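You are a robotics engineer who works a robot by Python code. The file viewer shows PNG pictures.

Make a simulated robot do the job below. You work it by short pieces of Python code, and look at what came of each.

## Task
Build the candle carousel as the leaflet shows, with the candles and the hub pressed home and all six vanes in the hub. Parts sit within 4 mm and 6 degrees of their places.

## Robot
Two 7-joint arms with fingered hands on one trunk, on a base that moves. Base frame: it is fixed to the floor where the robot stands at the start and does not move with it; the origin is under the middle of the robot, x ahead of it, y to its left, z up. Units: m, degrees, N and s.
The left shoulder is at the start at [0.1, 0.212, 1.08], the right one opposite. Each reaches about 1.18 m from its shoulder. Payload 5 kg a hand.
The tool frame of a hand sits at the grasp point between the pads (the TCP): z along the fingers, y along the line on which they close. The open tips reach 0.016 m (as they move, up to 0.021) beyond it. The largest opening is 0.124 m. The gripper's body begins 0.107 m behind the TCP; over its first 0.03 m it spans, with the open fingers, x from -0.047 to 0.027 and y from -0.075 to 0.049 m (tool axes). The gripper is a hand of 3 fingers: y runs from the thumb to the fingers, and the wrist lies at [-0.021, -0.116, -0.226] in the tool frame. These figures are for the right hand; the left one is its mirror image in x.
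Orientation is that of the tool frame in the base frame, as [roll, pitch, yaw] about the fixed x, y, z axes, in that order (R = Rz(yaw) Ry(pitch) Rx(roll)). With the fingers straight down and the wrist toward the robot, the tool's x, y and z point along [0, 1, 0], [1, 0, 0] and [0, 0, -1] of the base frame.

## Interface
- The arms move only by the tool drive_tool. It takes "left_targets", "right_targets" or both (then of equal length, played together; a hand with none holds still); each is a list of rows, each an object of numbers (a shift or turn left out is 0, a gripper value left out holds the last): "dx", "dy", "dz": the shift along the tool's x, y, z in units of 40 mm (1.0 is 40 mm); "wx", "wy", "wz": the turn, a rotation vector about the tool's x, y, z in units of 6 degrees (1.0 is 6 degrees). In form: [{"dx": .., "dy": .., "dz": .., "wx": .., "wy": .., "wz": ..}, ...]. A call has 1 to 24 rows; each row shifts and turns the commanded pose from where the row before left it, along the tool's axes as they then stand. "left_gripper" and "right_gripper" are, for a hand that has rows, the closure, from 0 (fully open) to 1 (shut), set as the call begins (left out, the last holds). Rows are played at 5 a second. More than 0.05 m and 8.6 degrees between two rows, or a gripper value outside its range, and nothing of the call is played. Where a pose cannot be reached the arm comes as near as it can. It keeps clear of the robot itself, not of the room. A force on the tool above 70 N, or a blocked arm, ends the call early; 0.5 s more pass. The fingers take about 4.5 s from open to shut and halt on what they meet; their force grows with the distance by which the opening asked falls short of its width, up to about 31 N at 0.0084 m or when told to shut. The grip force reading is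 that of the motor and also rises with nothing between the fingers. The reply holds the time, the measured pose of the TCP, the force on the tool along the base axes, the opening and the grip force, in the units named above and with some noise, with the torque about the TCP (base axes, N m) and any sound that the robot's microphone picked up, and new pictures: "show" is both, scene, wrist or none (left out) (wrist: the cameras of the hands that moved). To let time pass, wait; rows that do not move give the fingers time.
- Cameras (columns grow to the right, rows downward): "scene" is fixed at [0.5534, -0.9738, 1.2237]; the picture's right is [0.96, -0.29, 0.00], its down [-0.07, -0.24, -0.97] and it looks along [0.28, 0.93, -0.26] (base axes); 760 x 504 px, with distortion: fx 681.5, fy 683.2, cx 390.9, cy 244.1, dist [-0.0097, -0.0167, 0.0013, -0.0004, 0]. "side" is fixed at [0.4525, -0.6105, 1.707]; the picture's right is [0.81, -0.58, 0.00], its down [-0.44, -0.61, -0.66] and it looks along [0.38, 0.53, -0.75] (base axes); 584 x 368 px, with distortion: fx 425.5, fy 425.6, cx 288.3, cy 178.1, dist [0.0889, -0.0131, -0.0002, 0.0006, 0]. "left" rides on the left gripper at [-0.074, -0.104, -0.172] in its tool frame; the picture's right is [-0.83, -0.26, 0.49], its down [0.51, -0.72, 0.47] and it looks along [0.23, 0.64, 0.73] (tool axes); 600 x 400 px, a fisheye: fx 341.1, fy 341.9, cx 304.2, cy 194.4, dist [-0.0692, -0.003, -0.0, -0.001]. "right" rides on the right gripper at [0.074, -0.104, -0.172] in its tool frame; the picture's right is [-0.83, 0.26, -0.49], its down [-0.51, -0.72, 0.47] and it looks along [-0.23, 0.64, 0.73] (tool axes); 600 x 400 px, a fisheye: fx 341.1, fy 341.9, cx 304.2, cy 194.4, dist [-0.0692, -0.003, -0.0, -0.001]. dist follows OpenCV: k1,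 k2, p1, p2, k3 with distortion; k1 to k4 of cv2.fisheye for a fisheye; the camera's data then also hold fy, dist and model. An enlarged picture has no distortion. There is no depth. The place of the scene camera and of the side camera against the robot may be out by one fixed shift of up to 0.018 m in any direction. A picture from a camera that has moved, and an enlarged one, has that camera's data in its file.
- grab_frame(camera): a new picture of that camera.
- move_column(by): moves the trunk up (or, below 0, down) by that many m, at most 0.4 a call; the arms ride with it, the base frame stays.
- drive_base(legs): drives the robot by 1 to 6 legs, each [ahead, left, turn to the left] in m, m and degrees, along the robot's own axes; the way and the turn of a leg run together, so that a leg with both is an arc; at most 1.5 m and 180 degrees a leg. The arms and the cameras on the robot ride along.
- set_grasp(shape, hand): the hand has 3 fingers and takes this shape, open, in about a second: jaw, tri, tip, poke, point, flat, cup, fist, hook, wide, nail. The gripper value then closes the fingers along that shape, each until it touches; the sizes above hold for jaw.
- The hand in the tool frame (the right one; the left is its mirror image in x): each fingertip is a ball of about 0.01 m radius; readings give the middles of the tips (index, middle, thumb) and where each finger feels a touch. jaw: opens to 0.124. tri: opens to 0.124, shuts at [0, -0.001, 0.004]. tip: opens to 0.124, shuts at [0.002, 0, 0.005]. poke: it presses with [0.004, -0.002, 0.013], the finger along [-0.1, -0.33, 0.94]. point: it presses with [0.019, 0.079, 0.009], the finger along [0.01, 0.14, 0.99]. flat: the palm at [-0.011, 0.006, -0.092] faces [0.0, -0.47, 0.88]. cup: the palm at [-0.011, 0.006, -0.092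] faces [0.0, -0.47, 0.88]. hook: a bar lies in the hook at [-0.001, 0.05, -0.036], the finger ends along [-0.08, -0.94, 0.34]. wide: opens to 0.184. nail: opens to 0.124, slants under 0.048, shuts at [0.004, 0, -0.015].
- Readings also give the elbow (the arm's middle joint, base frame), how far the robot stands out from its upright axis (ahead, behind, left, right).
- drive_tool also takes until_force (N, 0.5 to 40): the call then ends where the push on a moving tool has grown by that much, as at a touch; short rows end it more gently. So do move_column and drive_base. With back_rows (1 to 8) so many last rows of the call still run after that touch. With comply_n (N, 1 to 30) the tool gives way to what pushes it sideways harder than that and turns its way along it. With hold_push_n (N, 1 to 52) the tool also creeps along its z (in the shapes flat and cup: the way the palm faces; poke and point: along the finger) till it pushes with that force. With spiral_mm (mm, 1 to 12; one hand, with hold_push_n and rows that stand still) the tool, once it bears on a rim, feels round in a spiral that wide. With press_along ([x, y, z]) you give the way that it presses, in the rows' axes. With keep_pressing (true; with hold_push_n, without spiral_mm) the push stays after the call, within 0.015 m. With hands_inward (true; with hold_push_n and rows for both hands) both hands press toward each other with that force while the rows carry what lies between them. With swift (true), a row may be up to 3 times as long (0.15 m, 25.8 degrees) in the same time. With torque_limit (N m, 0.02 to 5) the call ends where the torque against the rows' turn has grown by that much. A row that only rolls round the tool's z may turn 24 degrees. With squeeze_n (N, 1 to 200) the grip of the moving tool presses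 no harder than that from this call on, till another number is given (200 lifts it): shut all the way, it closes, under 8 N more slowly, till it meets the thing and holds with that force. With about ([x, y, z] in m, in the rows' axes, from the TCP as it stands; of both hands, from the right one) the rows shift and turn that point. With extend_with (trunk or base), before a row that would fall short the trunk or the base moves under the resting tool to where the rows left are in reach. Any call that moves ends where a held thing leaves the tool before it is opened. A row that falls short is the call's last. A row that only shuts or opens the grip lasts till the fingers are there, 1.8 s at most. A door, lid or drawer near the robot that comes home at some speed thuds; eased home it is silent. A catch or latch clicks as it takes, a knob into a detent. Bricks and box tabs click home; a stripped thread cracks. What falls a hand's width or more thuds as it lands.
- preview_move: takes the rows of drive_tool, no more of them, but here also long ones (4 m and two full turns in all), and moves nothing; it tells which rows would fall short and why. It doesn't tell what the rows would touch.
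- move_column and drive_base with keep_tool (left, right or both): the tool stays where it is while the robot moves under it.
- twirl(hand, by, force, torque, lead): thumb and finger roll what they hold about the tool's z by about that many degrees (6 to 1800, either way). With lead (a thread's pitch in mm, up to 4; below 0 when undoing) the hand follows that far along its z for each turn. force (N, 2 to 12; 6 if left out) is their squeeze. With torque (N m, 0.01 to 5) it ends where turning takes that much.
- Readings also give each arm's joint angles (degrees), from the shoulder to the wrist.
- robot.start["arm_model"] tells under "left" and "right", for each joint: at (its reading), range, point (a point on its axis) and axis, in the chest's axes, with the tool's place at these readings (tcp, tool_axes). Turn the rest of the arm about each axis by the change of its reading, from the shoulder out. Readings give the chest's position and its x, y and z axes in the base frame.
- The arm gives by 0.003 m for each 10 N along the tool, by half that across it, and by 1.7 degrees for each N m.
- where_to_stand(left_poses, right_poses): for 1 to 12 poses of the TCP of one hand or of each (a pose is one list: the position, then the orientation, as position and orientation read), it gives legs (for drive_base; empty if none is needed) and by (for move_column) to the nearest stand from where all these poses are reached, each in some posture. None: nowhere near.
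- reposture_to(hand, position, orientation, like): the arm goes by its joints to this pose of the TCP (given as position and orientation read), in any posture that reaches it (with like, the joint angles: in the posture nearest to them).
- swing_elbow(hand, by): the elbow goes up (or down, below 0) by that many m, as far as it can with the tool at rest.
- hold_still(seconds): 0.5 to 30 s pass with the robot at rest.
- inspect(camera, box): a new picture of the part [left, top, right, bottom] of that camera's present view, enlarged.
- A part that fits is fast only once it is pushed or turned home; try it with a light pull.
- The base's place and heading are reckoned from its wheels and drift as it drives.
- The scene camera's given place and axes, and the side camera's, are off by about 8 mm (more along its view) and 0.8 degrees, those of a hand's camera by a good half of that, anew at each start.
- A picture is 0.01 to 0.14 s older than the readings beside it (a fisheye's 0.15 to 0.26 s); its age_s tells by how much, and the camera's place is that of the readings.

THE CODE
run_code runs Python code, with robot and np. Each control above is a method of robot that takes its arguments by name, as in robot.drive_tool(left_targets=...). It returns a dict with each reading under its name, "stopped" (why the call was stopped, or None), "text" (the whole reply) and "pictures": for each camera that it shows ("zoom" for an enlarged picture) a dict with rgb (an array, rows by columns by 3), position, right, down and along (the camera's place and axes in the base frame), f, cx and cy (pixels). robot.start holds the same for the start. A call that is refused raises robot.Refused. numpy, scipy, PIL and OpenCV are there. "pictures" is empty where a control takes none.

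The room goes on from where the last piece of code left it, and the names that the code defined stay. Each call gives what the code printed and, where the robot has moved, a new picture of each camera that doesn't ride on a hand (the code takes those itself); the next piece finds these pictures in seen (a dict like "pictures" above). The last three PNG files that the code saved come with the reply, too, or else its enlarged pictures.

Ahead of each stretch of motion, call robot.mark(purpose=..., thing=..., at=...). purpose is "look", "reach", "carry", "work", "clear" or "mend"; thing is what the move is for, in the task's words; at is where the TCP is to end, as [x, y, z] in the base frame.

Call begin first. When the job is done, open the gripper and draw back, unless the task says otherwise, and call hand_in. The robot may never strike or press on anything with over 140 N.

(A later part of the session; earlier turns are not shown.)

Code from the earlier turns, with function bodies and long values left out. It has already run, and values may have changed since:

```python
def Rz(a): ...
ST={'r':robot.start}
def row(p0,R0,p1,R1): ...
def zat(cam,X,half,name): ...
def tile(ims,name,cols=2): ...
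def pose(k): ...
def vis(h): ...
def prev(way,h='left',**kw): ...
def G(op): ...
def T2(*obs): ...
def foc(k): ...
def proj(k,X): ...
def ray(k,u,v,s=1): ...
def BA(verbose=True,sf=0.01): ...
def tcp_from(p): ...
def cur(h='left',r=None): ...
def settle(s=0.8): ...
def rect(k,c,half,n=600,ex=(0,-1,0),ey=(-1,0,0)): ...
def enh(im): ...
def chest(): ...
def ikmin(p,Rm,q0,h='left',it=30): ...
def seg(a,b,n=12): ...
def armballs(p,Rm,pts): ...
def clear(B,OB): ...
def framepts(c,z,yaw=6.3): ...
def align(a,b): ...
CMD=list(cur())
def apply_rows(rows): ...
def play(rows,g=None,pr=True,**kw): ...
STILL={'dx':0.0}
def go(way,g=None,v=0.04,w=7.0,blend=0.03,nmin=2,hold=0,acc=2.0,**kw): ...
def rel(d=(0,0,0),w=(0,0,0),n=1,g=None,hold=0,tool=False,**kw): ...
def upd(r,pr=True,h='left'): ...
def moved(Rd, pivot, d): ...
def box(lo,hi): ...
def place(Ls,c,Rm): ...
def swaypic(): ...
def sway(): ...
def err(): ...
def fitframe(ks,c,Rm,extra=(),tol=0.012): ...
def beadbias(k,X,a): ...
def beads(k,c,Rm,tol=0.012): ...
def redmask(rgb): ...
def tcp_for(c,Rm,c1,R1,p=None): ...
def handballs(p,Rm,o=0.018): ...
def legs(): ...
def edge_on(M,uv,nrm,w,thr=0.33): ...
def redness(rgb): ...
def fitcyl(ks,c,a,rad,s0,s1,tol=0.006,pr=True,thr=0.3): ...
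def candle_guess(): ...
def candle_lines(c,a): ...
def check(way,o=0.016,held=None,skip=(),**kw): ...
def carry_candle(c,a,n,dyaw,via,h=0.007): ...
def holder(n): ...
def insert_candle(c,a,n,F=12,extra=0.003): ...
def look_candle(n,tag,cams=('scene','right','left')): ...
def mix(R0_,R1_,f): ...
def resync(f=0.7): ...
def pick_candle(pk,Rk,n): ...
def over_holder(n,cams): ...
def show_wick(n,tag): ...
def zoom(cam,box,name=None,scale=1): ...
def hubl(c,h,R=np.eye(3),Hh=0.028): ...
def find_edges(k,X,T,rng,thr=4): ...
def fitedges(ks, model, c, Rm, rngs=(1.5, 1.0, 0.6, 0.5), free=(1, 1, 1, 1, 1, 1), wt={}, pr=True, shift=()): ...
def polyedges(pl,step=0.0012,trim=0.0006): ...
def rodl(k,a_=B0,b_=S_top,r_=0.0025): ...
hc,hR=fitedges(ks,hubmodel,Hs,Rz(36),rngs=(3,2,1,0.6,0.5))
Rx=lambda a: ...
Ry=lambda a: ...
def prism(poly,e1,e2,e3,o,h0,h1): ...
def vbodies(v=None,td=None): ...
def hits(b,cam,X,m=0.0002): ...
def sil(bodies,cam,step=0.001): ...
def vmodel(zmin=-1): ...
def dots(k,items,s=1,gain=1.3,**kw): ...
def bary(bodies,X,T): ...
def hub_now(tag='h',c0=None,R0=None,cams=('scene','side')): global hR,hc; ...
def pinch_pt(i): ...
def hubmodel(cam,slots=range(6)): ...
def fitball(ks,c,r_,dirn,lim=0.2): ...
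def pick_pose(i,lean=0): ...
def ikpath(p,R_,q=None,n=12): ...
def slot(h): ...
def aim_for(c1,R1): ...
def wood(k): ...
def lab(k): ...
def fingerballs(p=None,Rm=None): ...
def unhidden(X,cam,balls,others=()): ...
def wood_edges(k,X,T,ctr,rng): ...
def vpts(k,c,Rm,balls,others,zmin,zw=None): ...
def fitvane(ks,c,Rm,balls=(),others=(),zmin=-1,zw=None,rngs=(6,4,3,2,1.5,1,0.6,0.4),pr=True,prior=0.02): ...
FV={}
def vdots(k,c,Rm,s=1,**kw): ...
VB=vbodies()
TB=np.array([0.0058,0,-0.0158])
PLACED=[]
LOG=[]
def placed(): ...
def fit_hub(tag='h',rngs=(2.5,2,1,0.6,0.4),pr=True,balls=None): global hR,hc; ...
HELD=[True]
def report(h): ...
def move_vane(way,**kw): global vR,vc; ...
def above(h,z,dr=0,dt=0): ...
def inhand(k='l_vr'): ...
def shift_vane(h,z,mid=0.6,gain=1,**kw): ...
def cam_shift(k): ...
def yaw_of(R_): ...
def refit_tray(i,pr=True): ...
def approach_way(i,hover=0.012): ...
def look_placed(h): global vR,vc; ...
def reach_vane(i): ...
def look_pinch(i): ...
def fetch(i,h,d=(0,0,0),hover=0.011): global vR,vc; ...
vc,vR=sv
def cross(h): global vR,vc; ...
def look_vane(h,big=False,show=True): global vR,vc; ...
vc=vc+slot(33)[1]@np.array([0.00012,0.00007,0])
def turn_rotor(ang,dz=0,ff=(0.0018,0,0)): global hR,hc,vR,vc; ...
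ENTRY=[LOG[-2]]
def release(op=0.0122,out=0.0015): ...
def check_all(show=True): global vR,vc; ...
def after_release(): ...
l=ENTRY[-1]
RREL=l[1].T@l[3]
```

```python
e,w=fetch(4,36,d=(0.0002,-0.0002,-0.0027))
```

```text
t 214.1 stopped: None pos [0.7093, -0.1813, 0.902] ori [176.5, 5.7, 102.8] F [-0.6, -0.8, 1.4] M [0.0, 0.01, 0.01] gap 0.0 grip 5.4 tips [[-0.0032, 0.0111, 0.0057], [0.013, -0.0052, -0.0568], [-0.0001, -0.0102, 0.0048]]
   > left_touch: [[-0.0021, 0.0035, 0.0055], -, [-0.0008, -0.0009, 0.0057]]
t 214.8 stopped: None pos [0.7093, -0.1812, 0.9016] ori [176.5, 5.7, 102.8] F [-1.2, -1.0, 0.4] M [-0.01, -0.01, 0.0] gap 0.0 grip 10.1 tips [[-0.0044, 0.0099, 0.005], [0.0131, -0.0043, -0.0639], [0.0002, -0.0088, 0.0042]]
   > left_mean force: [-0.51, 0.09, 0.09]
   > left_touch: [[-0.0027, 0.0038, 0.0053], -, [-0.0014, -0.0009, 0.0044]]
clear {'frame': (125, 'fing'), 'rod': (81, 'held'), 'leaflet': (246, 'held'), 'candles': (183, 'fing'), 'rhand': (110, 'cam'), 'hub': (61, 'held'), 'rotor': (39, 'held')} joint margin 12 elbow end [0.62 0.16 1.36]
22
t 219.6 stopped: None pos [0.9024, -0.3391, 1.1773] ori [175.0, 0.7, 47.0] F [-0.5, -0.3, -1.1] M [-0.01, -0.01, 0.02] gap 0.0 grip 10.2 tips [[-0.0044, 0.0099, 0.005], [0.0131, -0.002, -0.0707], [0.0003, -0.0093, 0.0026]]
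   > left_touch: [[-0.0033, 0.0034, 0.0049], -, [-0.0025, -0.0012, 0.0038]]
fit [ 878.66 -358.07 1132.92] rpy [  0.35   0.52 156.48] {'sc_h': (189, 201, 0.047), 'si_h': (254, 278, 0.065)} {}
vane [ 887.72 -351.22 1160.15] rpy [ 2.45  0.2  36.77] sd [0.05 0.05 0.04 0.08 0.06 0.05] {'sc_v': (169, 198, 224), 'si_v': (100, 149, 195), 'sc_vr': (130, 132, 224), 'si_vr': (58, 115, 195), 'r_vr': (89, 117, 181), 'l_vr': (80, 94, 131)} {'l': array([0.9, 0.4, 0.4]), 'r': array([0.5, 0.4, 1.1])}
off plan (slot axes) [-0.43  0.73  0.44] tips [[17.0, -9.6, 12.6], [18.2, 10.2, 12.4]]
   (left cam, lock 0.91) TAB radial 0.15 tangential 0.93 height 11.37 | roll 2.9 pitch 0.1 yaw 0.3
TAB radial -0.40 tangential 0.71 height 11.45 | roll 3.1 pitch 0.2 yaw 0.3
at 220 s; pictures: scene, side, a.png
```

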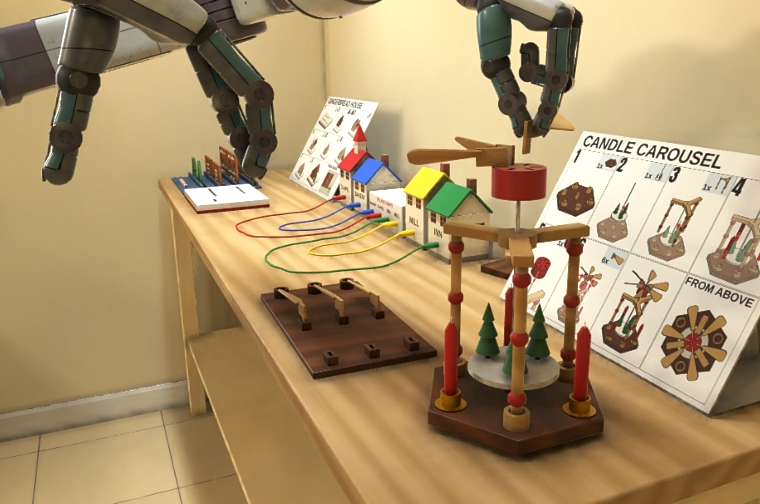

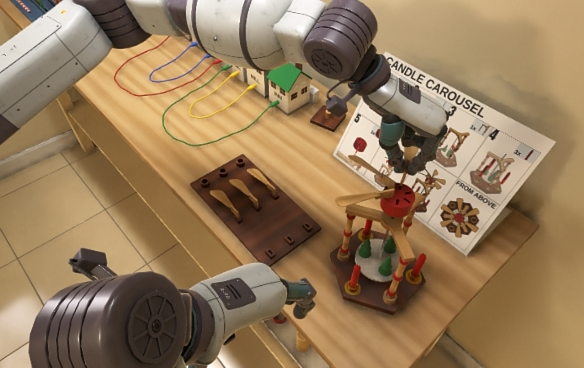

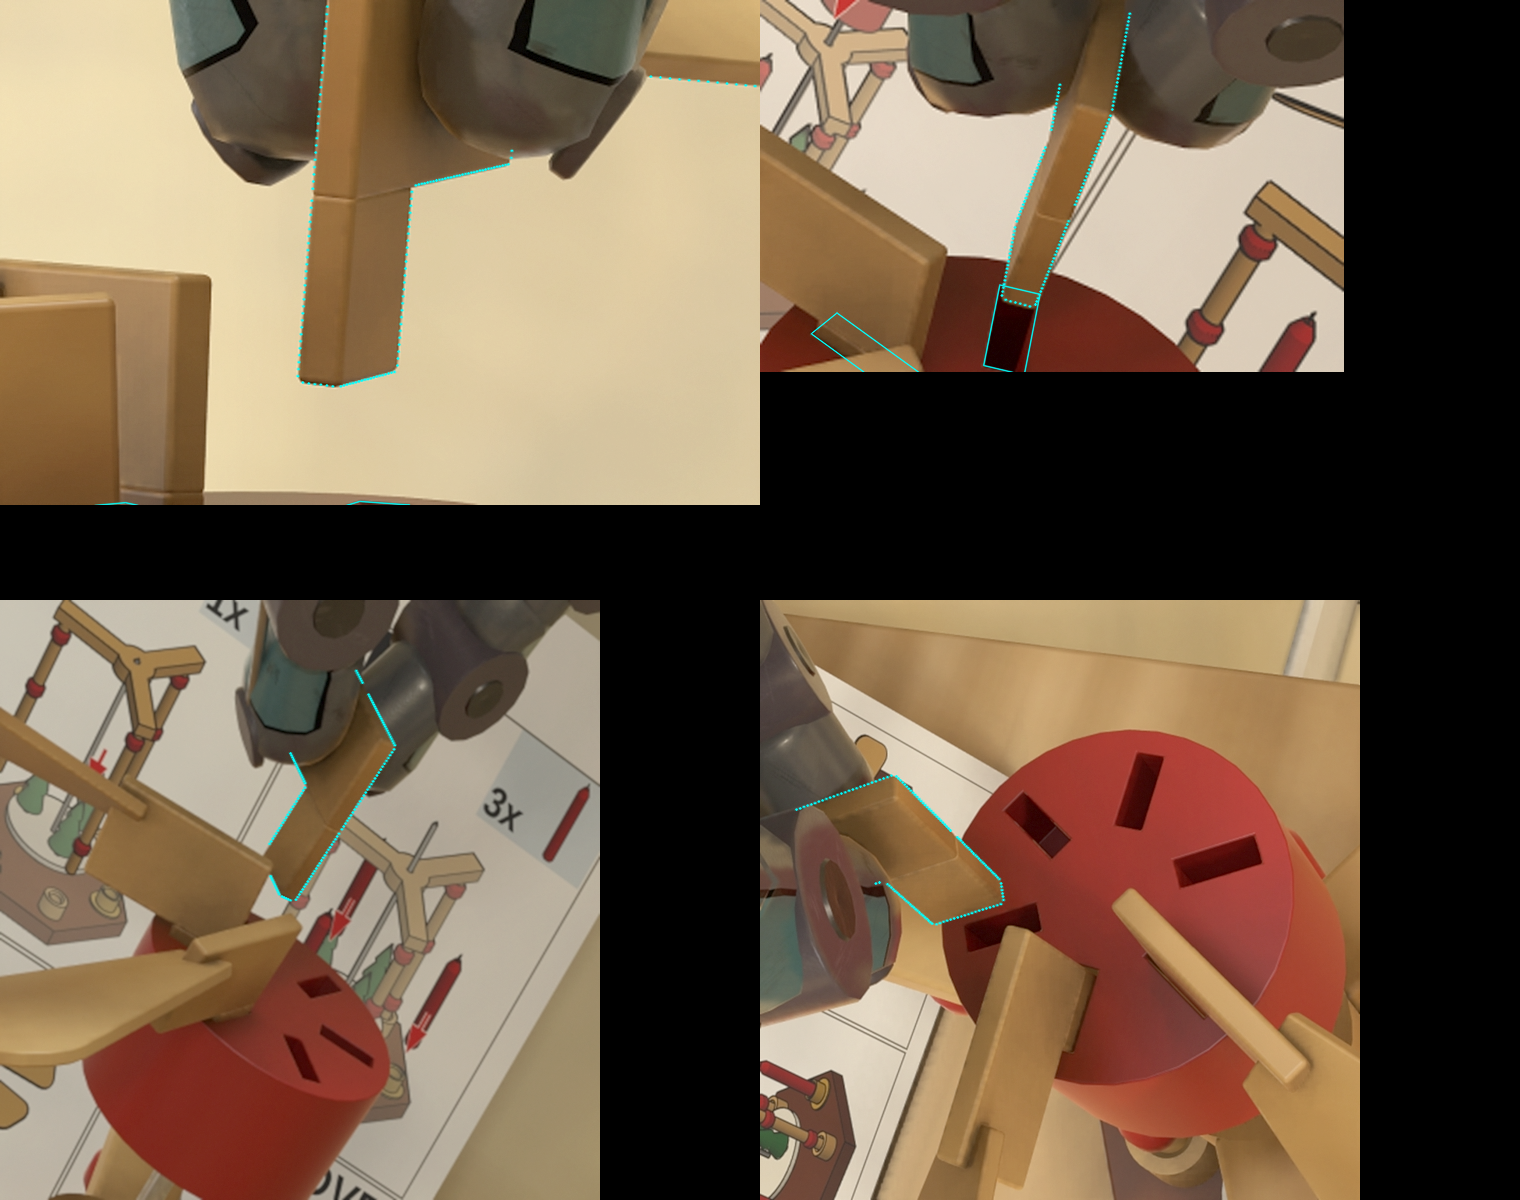

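```python
def good(): return FV['inl']>250 and FV['sd'][:3].max()<0.15
def descend(h):
    e,w=report(h); assert good()
    if np.abs(w).max()>1.3:
        M_=slot(h)[1]; Rt=mix(vR,M_,0.85); tb=lambda z:above(h,z)[0]+M_@TB-Rt@TB
        move_vane([(tb((e[2]+0.005)/2),Rt),(tb(0.005),Rt)],v=0.0025,w=1.5,blend=0,acc=1,hold=1,pr=False); e,w=look_vane(h); assert good()
    elif np.abs(e[:2]).max()>0.001:
        shift_vane(h,0.005,hold=1,v=0.0025,pr=False); e,w=look_vane(h); assert good()
    shift_vane(h,0.0016 if np.abs(e[:2]).max()<0.001 else 0.0022,hold=1,v=0.0022,pr=False); e,w=look_vane(h); assert good()
    return e,w
e,w=descend(36)
```

```text
TAB radial -0.40 tangential 0.71 height 11.45 | roll 3.1 pitch 0.2 yaw 0.3
fit [ 878.66 -358.07 1132.91] rpy [  0.35   0.52 156.46] {'sc_h': (193, 201, 0.048), 'si_h': (251, 274, 0.064)} {}
vane [ 888.63 -351.25 1153.82] rpy [ 0.05 -0.05 36.42] sd [0.05 0.05 0.04 0.09 0.06 0.06] {'sc_v': (167, 209, 230), 'si_v': (87, 141, 188), 'sc_vr': (132, 135, 230), 'si_vr': (79, 108, 188), 'r_vr': (46, 80, 136), 'l_vr': (87, 93, 120)} {'l': array([ 0.1,  0.6, -0.1]), 'r': array([-0. ,  0. , -0.1])}
off plan (slot axes) [ 0.39 -0.49  0.11] tips [[16.2, -8.8, 12.7], [17.5, 11.1, 12.4]]
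   (left cam, lock 0.86) TAB radial -0.10 tangential -0.74 height 5.18 | roll 0.5 pitch -0.1 yaw -0.1
TAB radial 0.38 tangential -0.48 height 5.12 | roll 0.7 pitch -0.1 yaw -0.0
fit [ 878.66 -358.05 1132.89] rpy [  0.35   0.56 156.54] {'sc_h': (188, 201, 0.079), 'si_h': (250, 276, 0.067)} {}
vane [ 887.54 -350.82 1150.82] rpy [ 0.14 -0.03 36.39] sd [0.05 0.05 0.04 0.09 0.06 0.06] {'sc_v': (155, 195, 228), 'si_v': (91, 151, 197), 'sc_vr': (131, 134, 228), 'si_vr': (69, 114, 197), 'r_vr': (66, 77, 129), 'l_vr': (88, 94, 119)} {'l': array([-0.5, -0.3, -0.4]), 'r': array([-0. ,  0.2, -0. ])}
off plan (slot axes) [-0.25  0.57  0.53] tips [[15.4, -9.5, 11.8], [16.7, 10.3, 11.5]]
   (left cam, lock 0.87) TAB radial -0.48 tangential 0.37 height 2.19 | roll 0.5 pitch -0.0 yaw -0.1
TAB radial -0.26 tangential 0.52 height 2.15 | roll 0.8 pitch -0.0 yaw -0.1
at 222 s; pictures: scene, side, a.png
```

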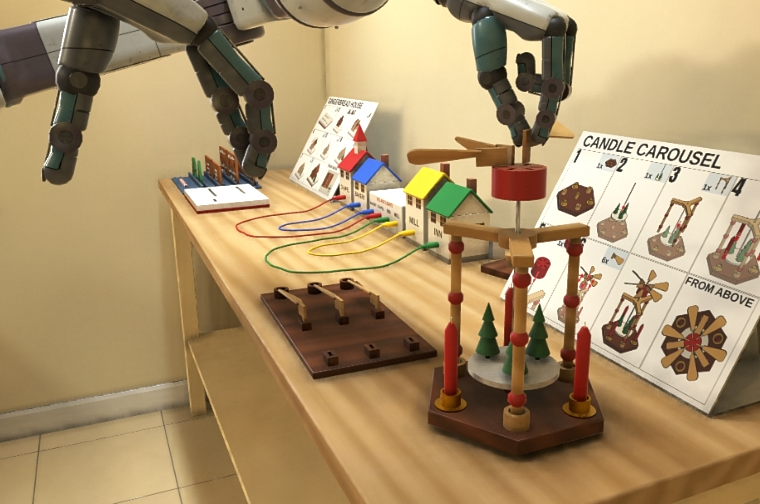

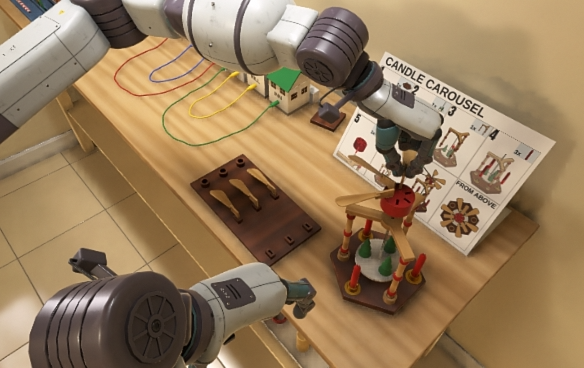

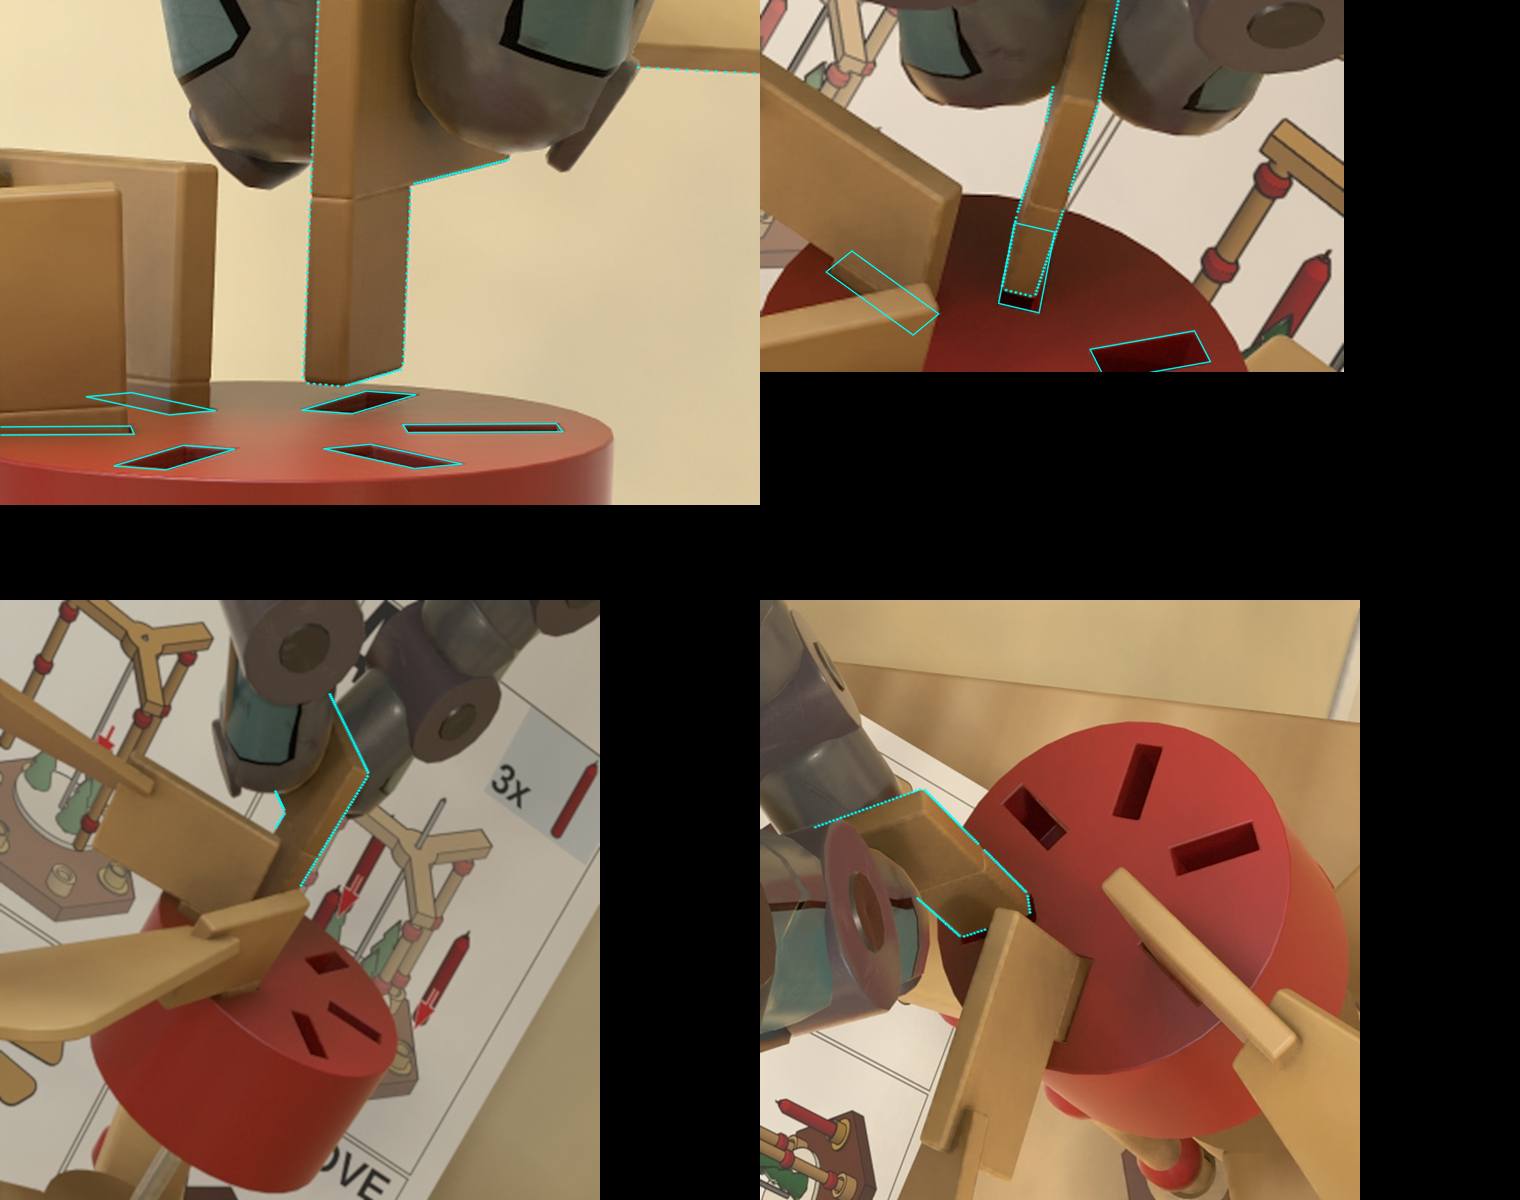

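```python
def enter(h,dr,dt,z=-0.0018):
    s,M=slot(h); e=M.T@(vc+vR@TB-s)-[0.0058,0,0]
    move_vane([(vc+M@[dr,dt,-e[2]*0.4],vR),(vc+M@[dr,dt,z-e[2]],vR)],v=0.0015,blend=0,acc=1); return look_vane(h)
e,w=enter(36,0.0003,-0.00038)
```

```text
t 223.1 stopped: None pos [0.9019, -0.3392, 1.1607] ori [172.6, 0.9, 46.4] F [0.1, 0.4, -0.4] M [0.0, 0.0, 0.0] gap 0.0 grip 9.8 tips [[-0.0044, 0.0099, 0.005], [0.0131, -0.002, -0.0707], [0.0003, -0.0093, 0.0026]]
   > left_touch: [[-0.0036, 0.0031, 0.0043], -, [-0.002, -0.0006, 0.0044]]
fit [ 878.2  -359.06 1132.89] rpy [  0.11   0.57 156.52] {'sc_h': (182, 194, 0.079), 'si_h': (250, 272, 0.061)} {}
vane [ 887.38 -351.62 1145.98] rpy [-0.07 -0.09 36.53] sd [0.06 0.06 0.05 0.12 0.08 0.06] {'sc_v': (128, 163, 197), 'si_v': (62, 107, 161), 'sc_vr': (96, 99, 197), 'si_vr': (35, 82, 161), 'r_vr': (50, 60, 118), 'l_vr': (74, 79, 103)} {'l': array([0.6, 1.2, 0.1]), 'r': array([0.2, 0.1, 0.6])}
off plan (slot axes) [-0.88 -0.16 -0.89] tips [[17.5, -9.6, 11.5], [18.9, 10.3, 11.3]]
   (left cam, lock 0.87) TAB radial -0.29 tangential 0.30 height -2.73 | roll 0.3 pitch 0.1 yaw 0.0
TAB radial 0.13 tangential 0.52 height -2.75 | roll 0.5 pitch 0.1 yaw 0.0
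at 223 s; pictures: scene, side, a.png
```

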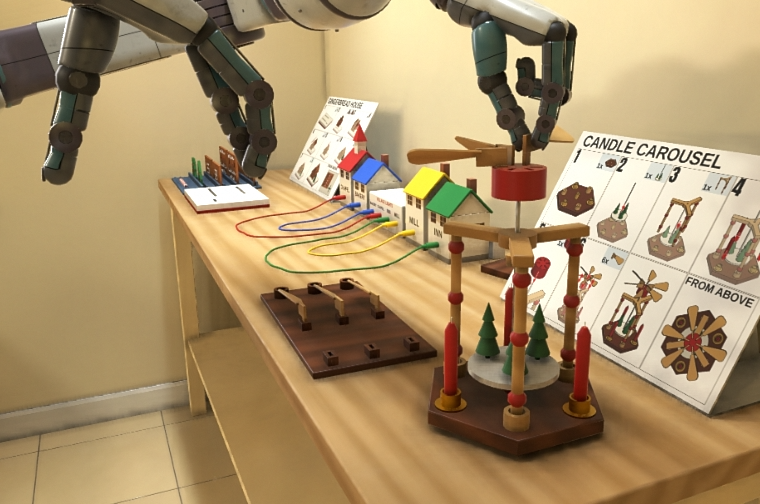

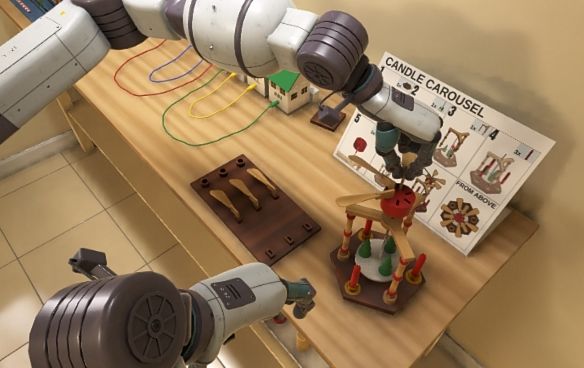

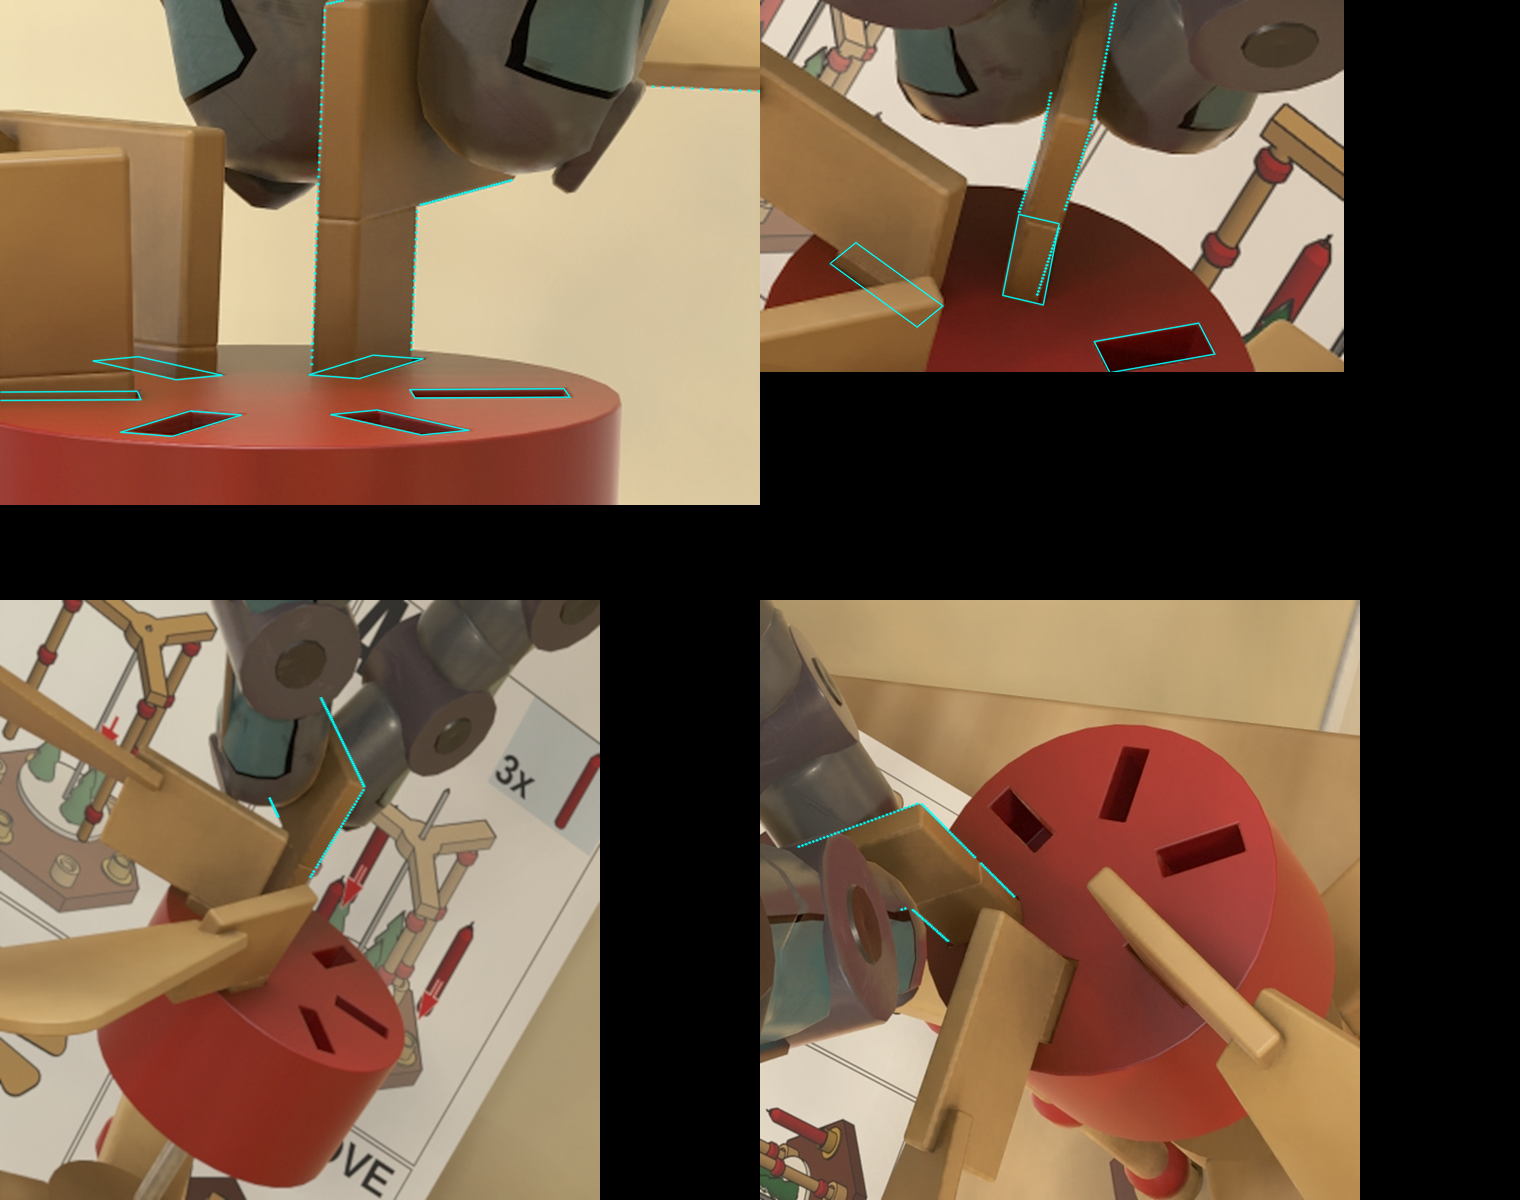

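```python
ENTRY.append(LOG[-1])
def seat(h):
    shift_vane(h,-0.0148,gain=0,v=0.003); return look_vane(h,show=False)
e,w=seat(36); assert e[2]<-0.012
turn_rotor(98-yaw_of(slot(36)[1]),dz=-0.014-e[2],ff=(0.003,0,0))
e,w=look_vane(96,big=True)
```

```text
t 224.6 stopped: None pos [0.9016, -0.3391, 1.1503] ori [172.6, 0.9, 46.4] F [-0.1, 0.9, 2.6] M [-0.01, 0.05, 0.01] gap 0.0 grip 9.5 tips [[-0.0028, 0.0089, 0.0046], [0.0131, -0.002, -0.0707], [0.0008, -0.0094, 0.0037]]
   > left_touch: [[-0.0021, 0.0024, 0.0039], -, [-0.0023, -0.0042, 0.0072]]
fit [ 878.35 -358.66 1132.89] rpy [  0.16   0.54 156.4 ] {'sc_h': (179, 193, 0.078), 'si_h': (246, 266, 0.062)} {}
vane [ 887.66 -352.04 1134.7 ] rpy [-1.13 -0.2  37.7 ] sd [0.08 0.08 0.06 0.2  0.11 0.06] {'sc_v': (96, 128, 145), 'si_v': (59, 80, 118), 'sc_vr': (54, 56, 145), 'si_vr': (32, 43, 118), 'r_vr': (30, 31, 79), 'l_vr': (43, 49, 53)} {'l': array([-0.9,  0.2, -0.8]), 'r': array([-0.1,  0.4, -0.2])}
off plan (slot axes) [-0.03 -0.57  0.78] tips [[16.7, -8.1, 11.0], [17.5, 10.5, 9.8]]
   (left cam, lock 0.88) TAB radial -0.20 tangential -0.33 height -13.96 | roll -0.8 pitch -0.0 yaw 1.3
TAB radial -0.24 tangential -0.24 height -14.00 | roll -0.6 pitch -0.1 yaw 1.3
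t 227.3 stopped: None pos [0.8725, -0.3302, 1.1511] ori [172.0, 1.2, 107.9] F [-0.2, 0.2, 2.1] M [-0.04, 0.04, 0.01] gap 0.0 grip 10.0 tips [[-0.0028, 0.0089, 0.0046], [0.0131, -0.002, -0.0707], [0.0008, -0.0094, 0.0037]]
   > left_touch: [[-0.0016, 0.003, 0.0038], -, [-0.0019, -0.003, 0.0056]]
fit [ 878.37 -359.24 1132.94] rpy [   0.36    0.1  -144.71] {'sc_h': (189, 194, 0.026), 'si_h': (131, 141, 0.064)} {}
vane [ 877.39 -347.52 1134.59] rpy [-1.09  0.29 98.14] sd [0.23 0.17 0.27 0.18 0.16 0.18] {'sc_v': (46, 46, 68), 'si_v': (39, 53, 109), 'si_vr': (41, 42, 109), 'r_vr': (67, 82, 156), 'l_vr': (38, 39, 48)} {'l': array([ 0.3, -0.2,  0.1]), 'r': array([-0. , -0.2,  0. ])}
off plan (slot axes) [ 0.2  -0.13 -0.16] tips [[16.7, -8.2, 13.1], [17.1, 10.4, 11.8]]
   (left cam, lock 0.74) TAB radial -0.31 tangential 0.31 height -13.49 | roll -1.0 pitch 0.4 yaw 2.5
TAB radial 0.05 tangential -0.06 height -14.10 | roll -0.8 pitch -0.0 yaw 2.8
at 227 s; pictures: scene, side, a.png
```

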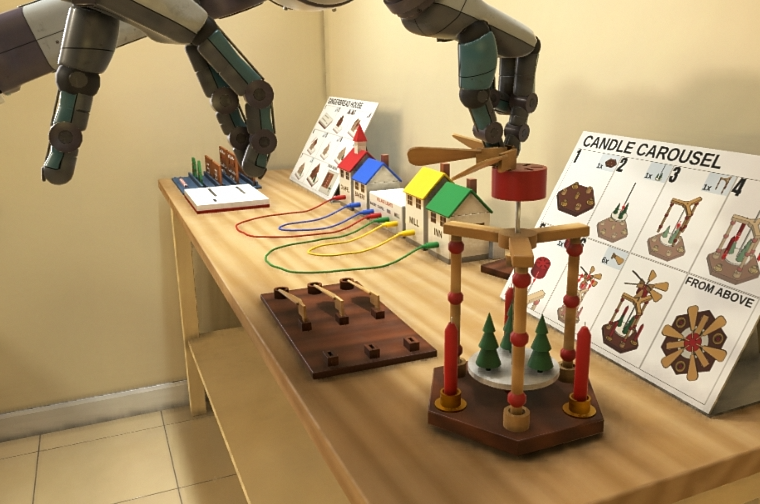

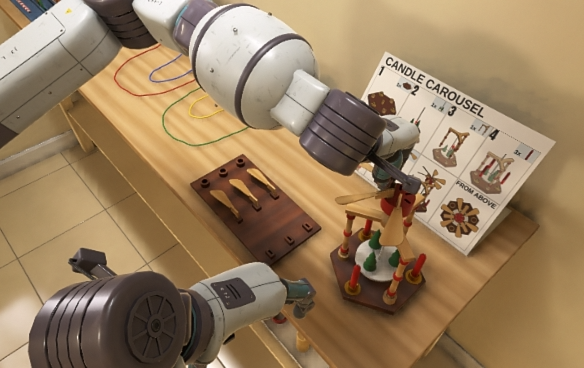

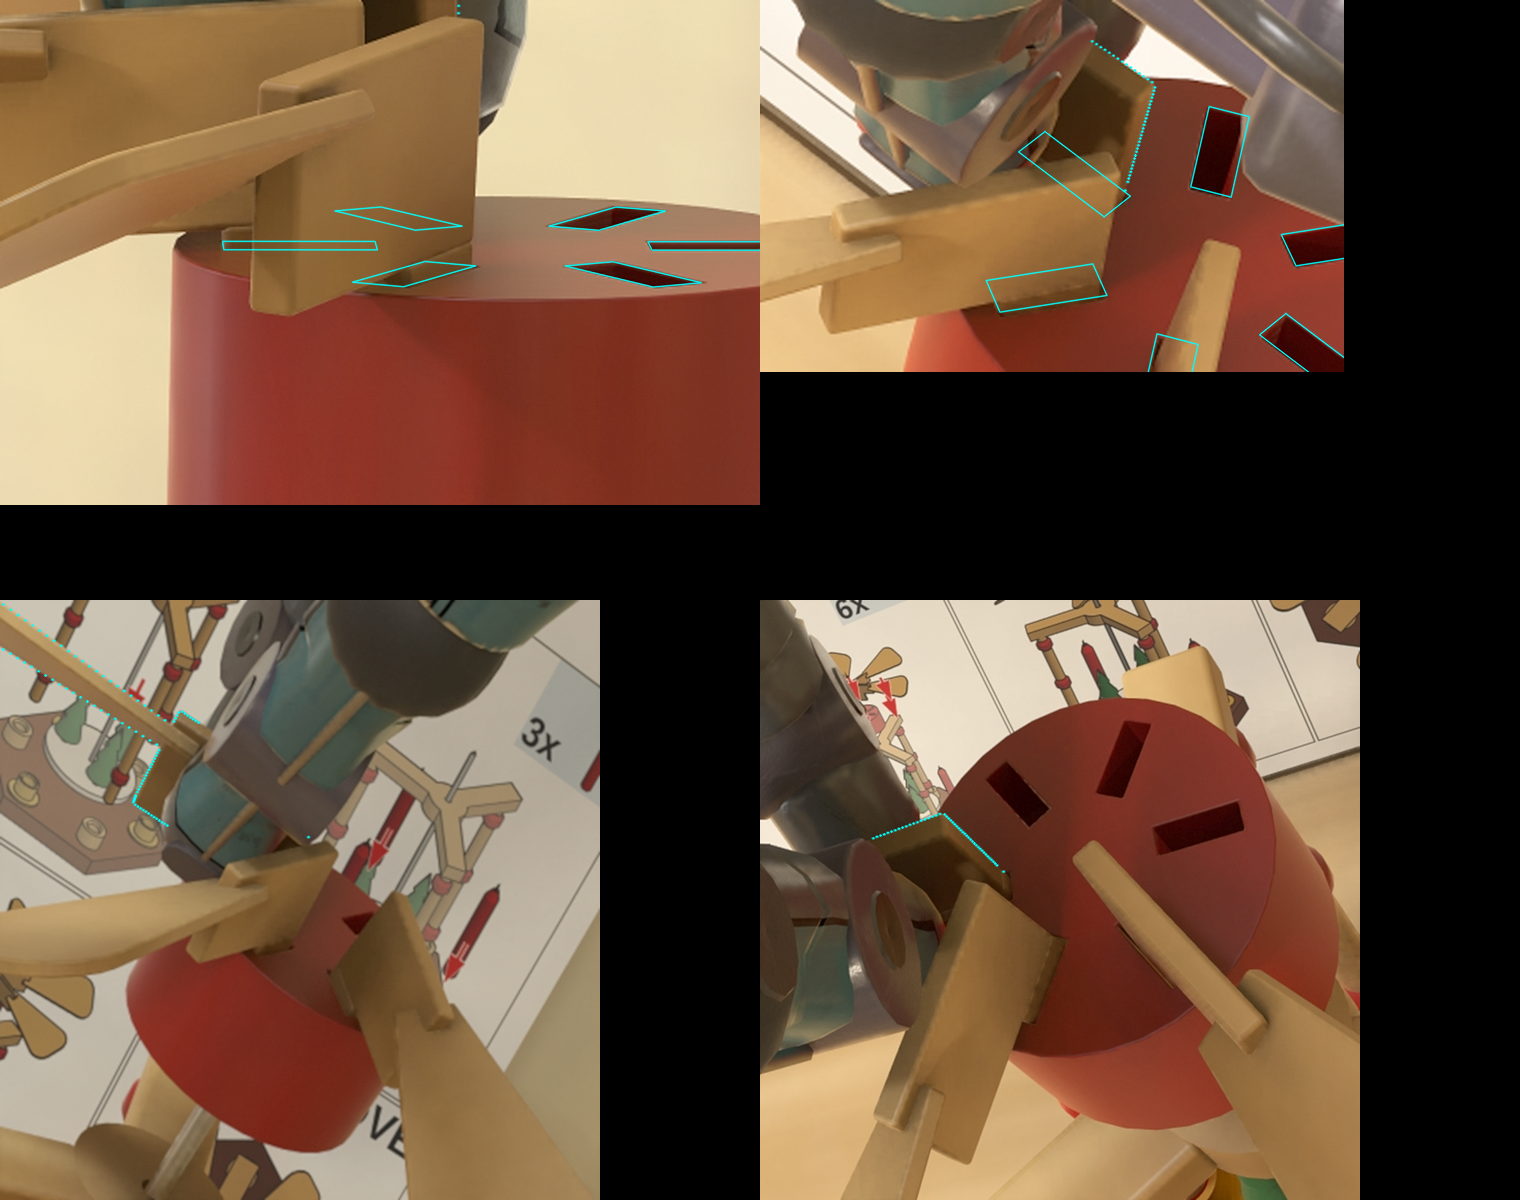

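```python
release(out=0.001); after_release()
def all_seated(): return all(c_[2]<0.0035 and abs(np.hypot(*c_[:2])-0.0117)<0.0015 for c_,R_ in PLACED)
assert all_seated()
import shutil; shutil.copy('a.png','b.png')
refit_tray(3); PIN=np.array([0.0165,-0.0005,0.0125])
tile(reach_vane(3),'a.png')
```

```text
t 229.5 stopped: None pos [0.8723, -0.3268, 1.1522] ori [172.2, 1.1, 107.9] F [0.4, 0.2, 3.4] M [-0.07, 0.05, 0.01] gap 0.0136 grip 0.0 tips [[-0.0014, 0.0161, 0.0047], [0.0135, -0.0053, -0.0577], [0.0002, -0.0184, 0.0042]]
   > left_touch: [-, -, [-0.0054, -0.0201, 0.0148]]
t 231.0 stopped: None pos [0.8724, -0.3296, 1.196] ori [172.2, 1.0, 107.9] F [-0.2, 0.4, -0.1] M [0.02, 0.01, 0.0] gap 0.014 grip 0.1 tips [[-0.0014, 0.0161, 0.0047], [0.0135, -0.0053, -0.0577], [-0.0003, -0.0172, 0.0026]]
fit [ 878.19 -358.71 1132.94] rpy [   0.49    0.02 -143.07] {'sc_h': (192, 194, 0.042), 'si_h': (208, 236, 0.06)} {}
0 heading -142.9 inl 321 sd 0.15 TAB radial -0.75 tangential -0.43 height -13.89 | roll -2.9 pitch 3.2 yaw 0.3
1 heading 162.8 inl 125 sd 0.43 TAB radial -0.83 tangential -0.13 height -11.41 | roll -0.2 pitch 4.5 yaw 5.8
2 heading 96.7 inl 318 sd 0.14 TAB radial -0.50 tangential 0.42 height -13.44 | roll 1.9 pitch 3.4 yaw -0.2
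Traceback (most recent call last):
  File "code125", line 3, in <module>
    assert all_seated()
           ~~~~~~~~~~^^
AssertionError
at 231 s; pictures: scene, side, a.png
```

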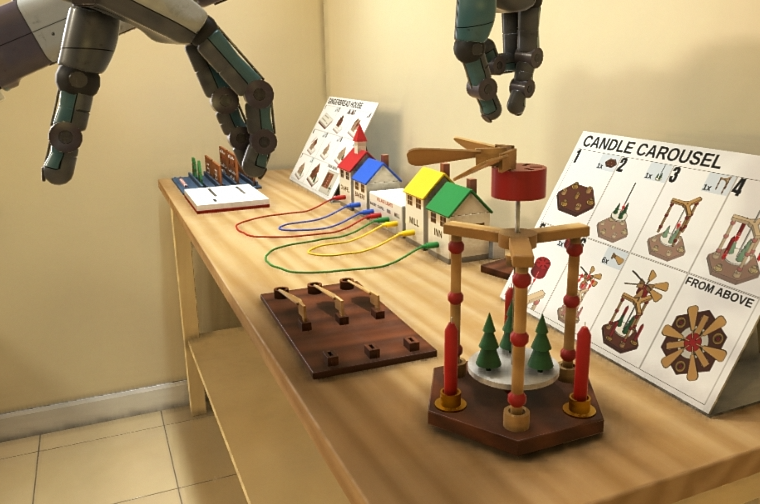

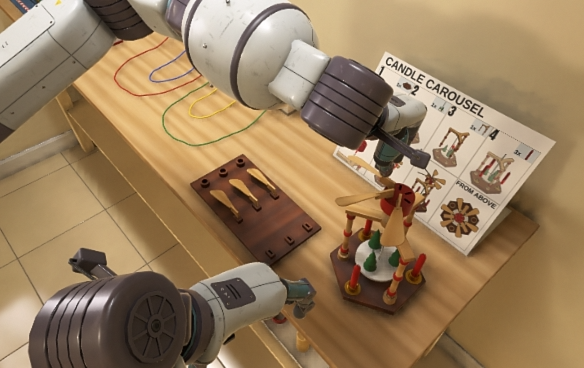

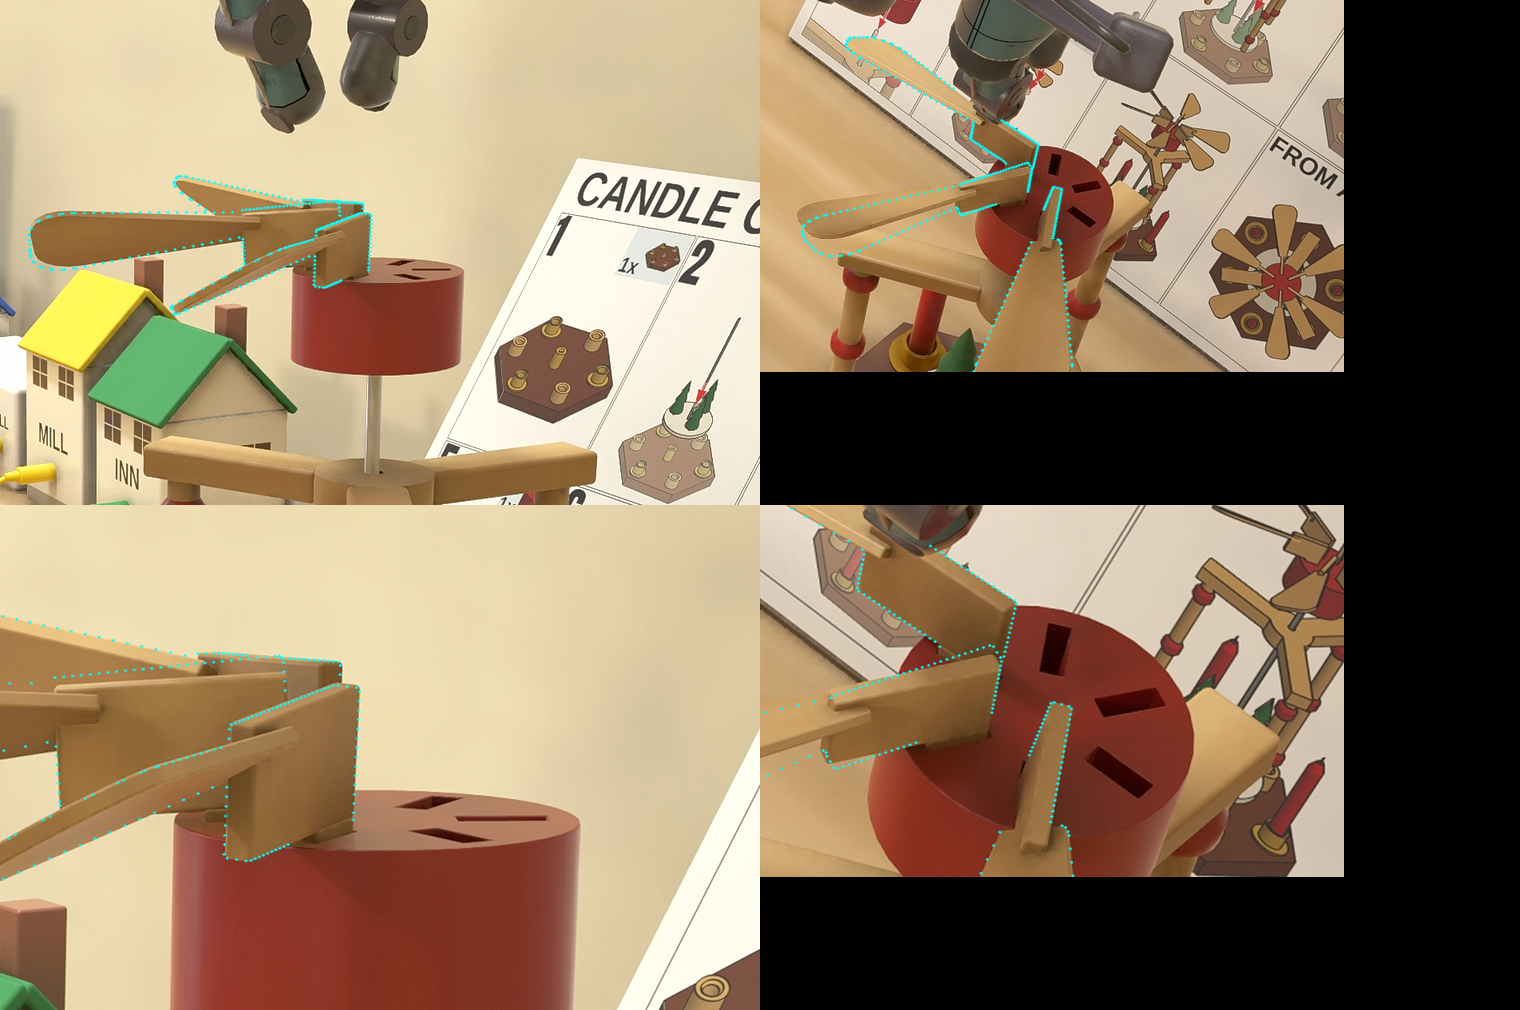

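```python
def nominal(j,roll=0):
    M=Rz(-60*j); R_=M@Ry(3.2)@Rx(roll); return M@np.array([0.0175-0.0005,roll*0.00013,-0.0136])-R_@TB,R_
SLOTJ=[0,1,2,3,5,4]
def check_all(show=True):
    global vc,vR
    ks=[zat(c_,hc+[0,0,0.005],0.1,'all') for c_ in('scene','side')]+[zat(c_,hc+[0,0,0.008],0.04,'alr') for c_ in('scene','side')]; B=fingerballs()
    for j in range(len(PLACED)): PLACED[j]=nominal(SLOTJ[j])
    pl=placed()
    for j in range(len(pl)):
        best=None
        for roll in(-2.8,0,2.5):
            c_,R_=nominal(SLOTJ[j],roll); x=fitvane(ks,hc+hR@c_,hR@R_,B,pl[:j]+pl[j+1:],zw=hc[2]+0.0005,pr=False,rngs=(1.5,1.5,1,1,0.6,0.5),prior=0.3)
            if best is None or FV['inl']>best[0]: best=(FV['inl'],x)
        vc,vR=best[1]; print(j,'heading %.1f'%yaw_of(vR),'inl',best[0],end=' '); report(yaw_of(vR)); PLACED[j]=(hR.T@(vc-hc),hR.T@vR); pl[j]=(vc,vR)
    m=lambda j:(lambda cam:(lambda X,T:(X[(X[:,2]>-0.001)&unhidden(pl[j][0]+X@pl[j][1].T,pl[j][0]+pl[j][1]@cam,B,pl[:j]+pl[j+1:])],T))(*sil(VB,cam,0.002)))
    if show: tile([dots(k,[(m(j),*pl[j]) for j in range(len(pl))]) for k in ks],'b.png')
check_all(); assert all_seated()
refit_tray(3); PIN=np.array([0.0165,-0.0005,0.0128])
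tile(reach_vane(3),'a.png')
```

```text
0 heading -142.9 inl 325 TAB radial -0.73 tangential -0.39 height -13.93 | roll -2.8 pitch 3.2 yaw 0.3
1 heading 157.6 inl 227 TAB radial -0.41 tangential -0.47 height -14.09 | roll -0.1 pitch 2.8 yaw 0.6
2 heading 96.7 inl 365 TAB radial -0.54 tangential 0.48 height -13.44 | roll 2.0 pitch 3.3 yaw -0.2
fit [811.31 -66.72 885.99] rpy [ 0.38  5.06 94.31] {'sc_tv': (221, 232, 0.078), 'si_tv': (232, 233, 0.035), 'sc_tvr': (181, 187, 0.07), 'si_tvr': (147, 160, 0.053)} {}
  moved [ 0.0026 -0.0238 -0.0061]
clear {'frame': (114, 'thumb'), 'rod': (71, 'thumb'), 'leaflet': (181, 'fing'), 'candles': (205, 'fing'), 'rhand': (133, 'wrist'), 'rotor': (21, 'thumb')} joint margin 19 elbow end [0.53 0.38 1.22]
t 234.7 stopped: None pos [0.8093, -0.0472, 0.9044] ori [176.7, 5.7, 102.3] F [0.0, 0.7, -0.3] M [0.0, 0.0, -0.03] gap 0.0174 grip 0.2 tips [[-0.0015, 0.0183, 0.0054], [0.0135, -0.0053, -0.0577], [-0.0005, -0.0198, 0.0028]]
cam-tcp [ 0.8092 -0.0484  0.903 ] off aim mm [-1.9 -1.7  1.4] deg [0.31 0.29 0.29] | reading off aim [-1.8 -0.5  2.8] | idle hand seen [-0.13 -0.25] [0.5317, -0.4206, 1.1667]
index [ 17.8 -17.9  14.8] 9.6 0.18 thumb [13.9 18.9 14.2] 10.2 0.21 | by aim [[19.5, -19.9, 13.5], [15.3, 18.1, 13.0]] | by reading [[18.0, -17.8, 14.6], [13.5, 20.1, 14.3]]
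at 235 s; pictures: scene, side, b.png, a.png
```

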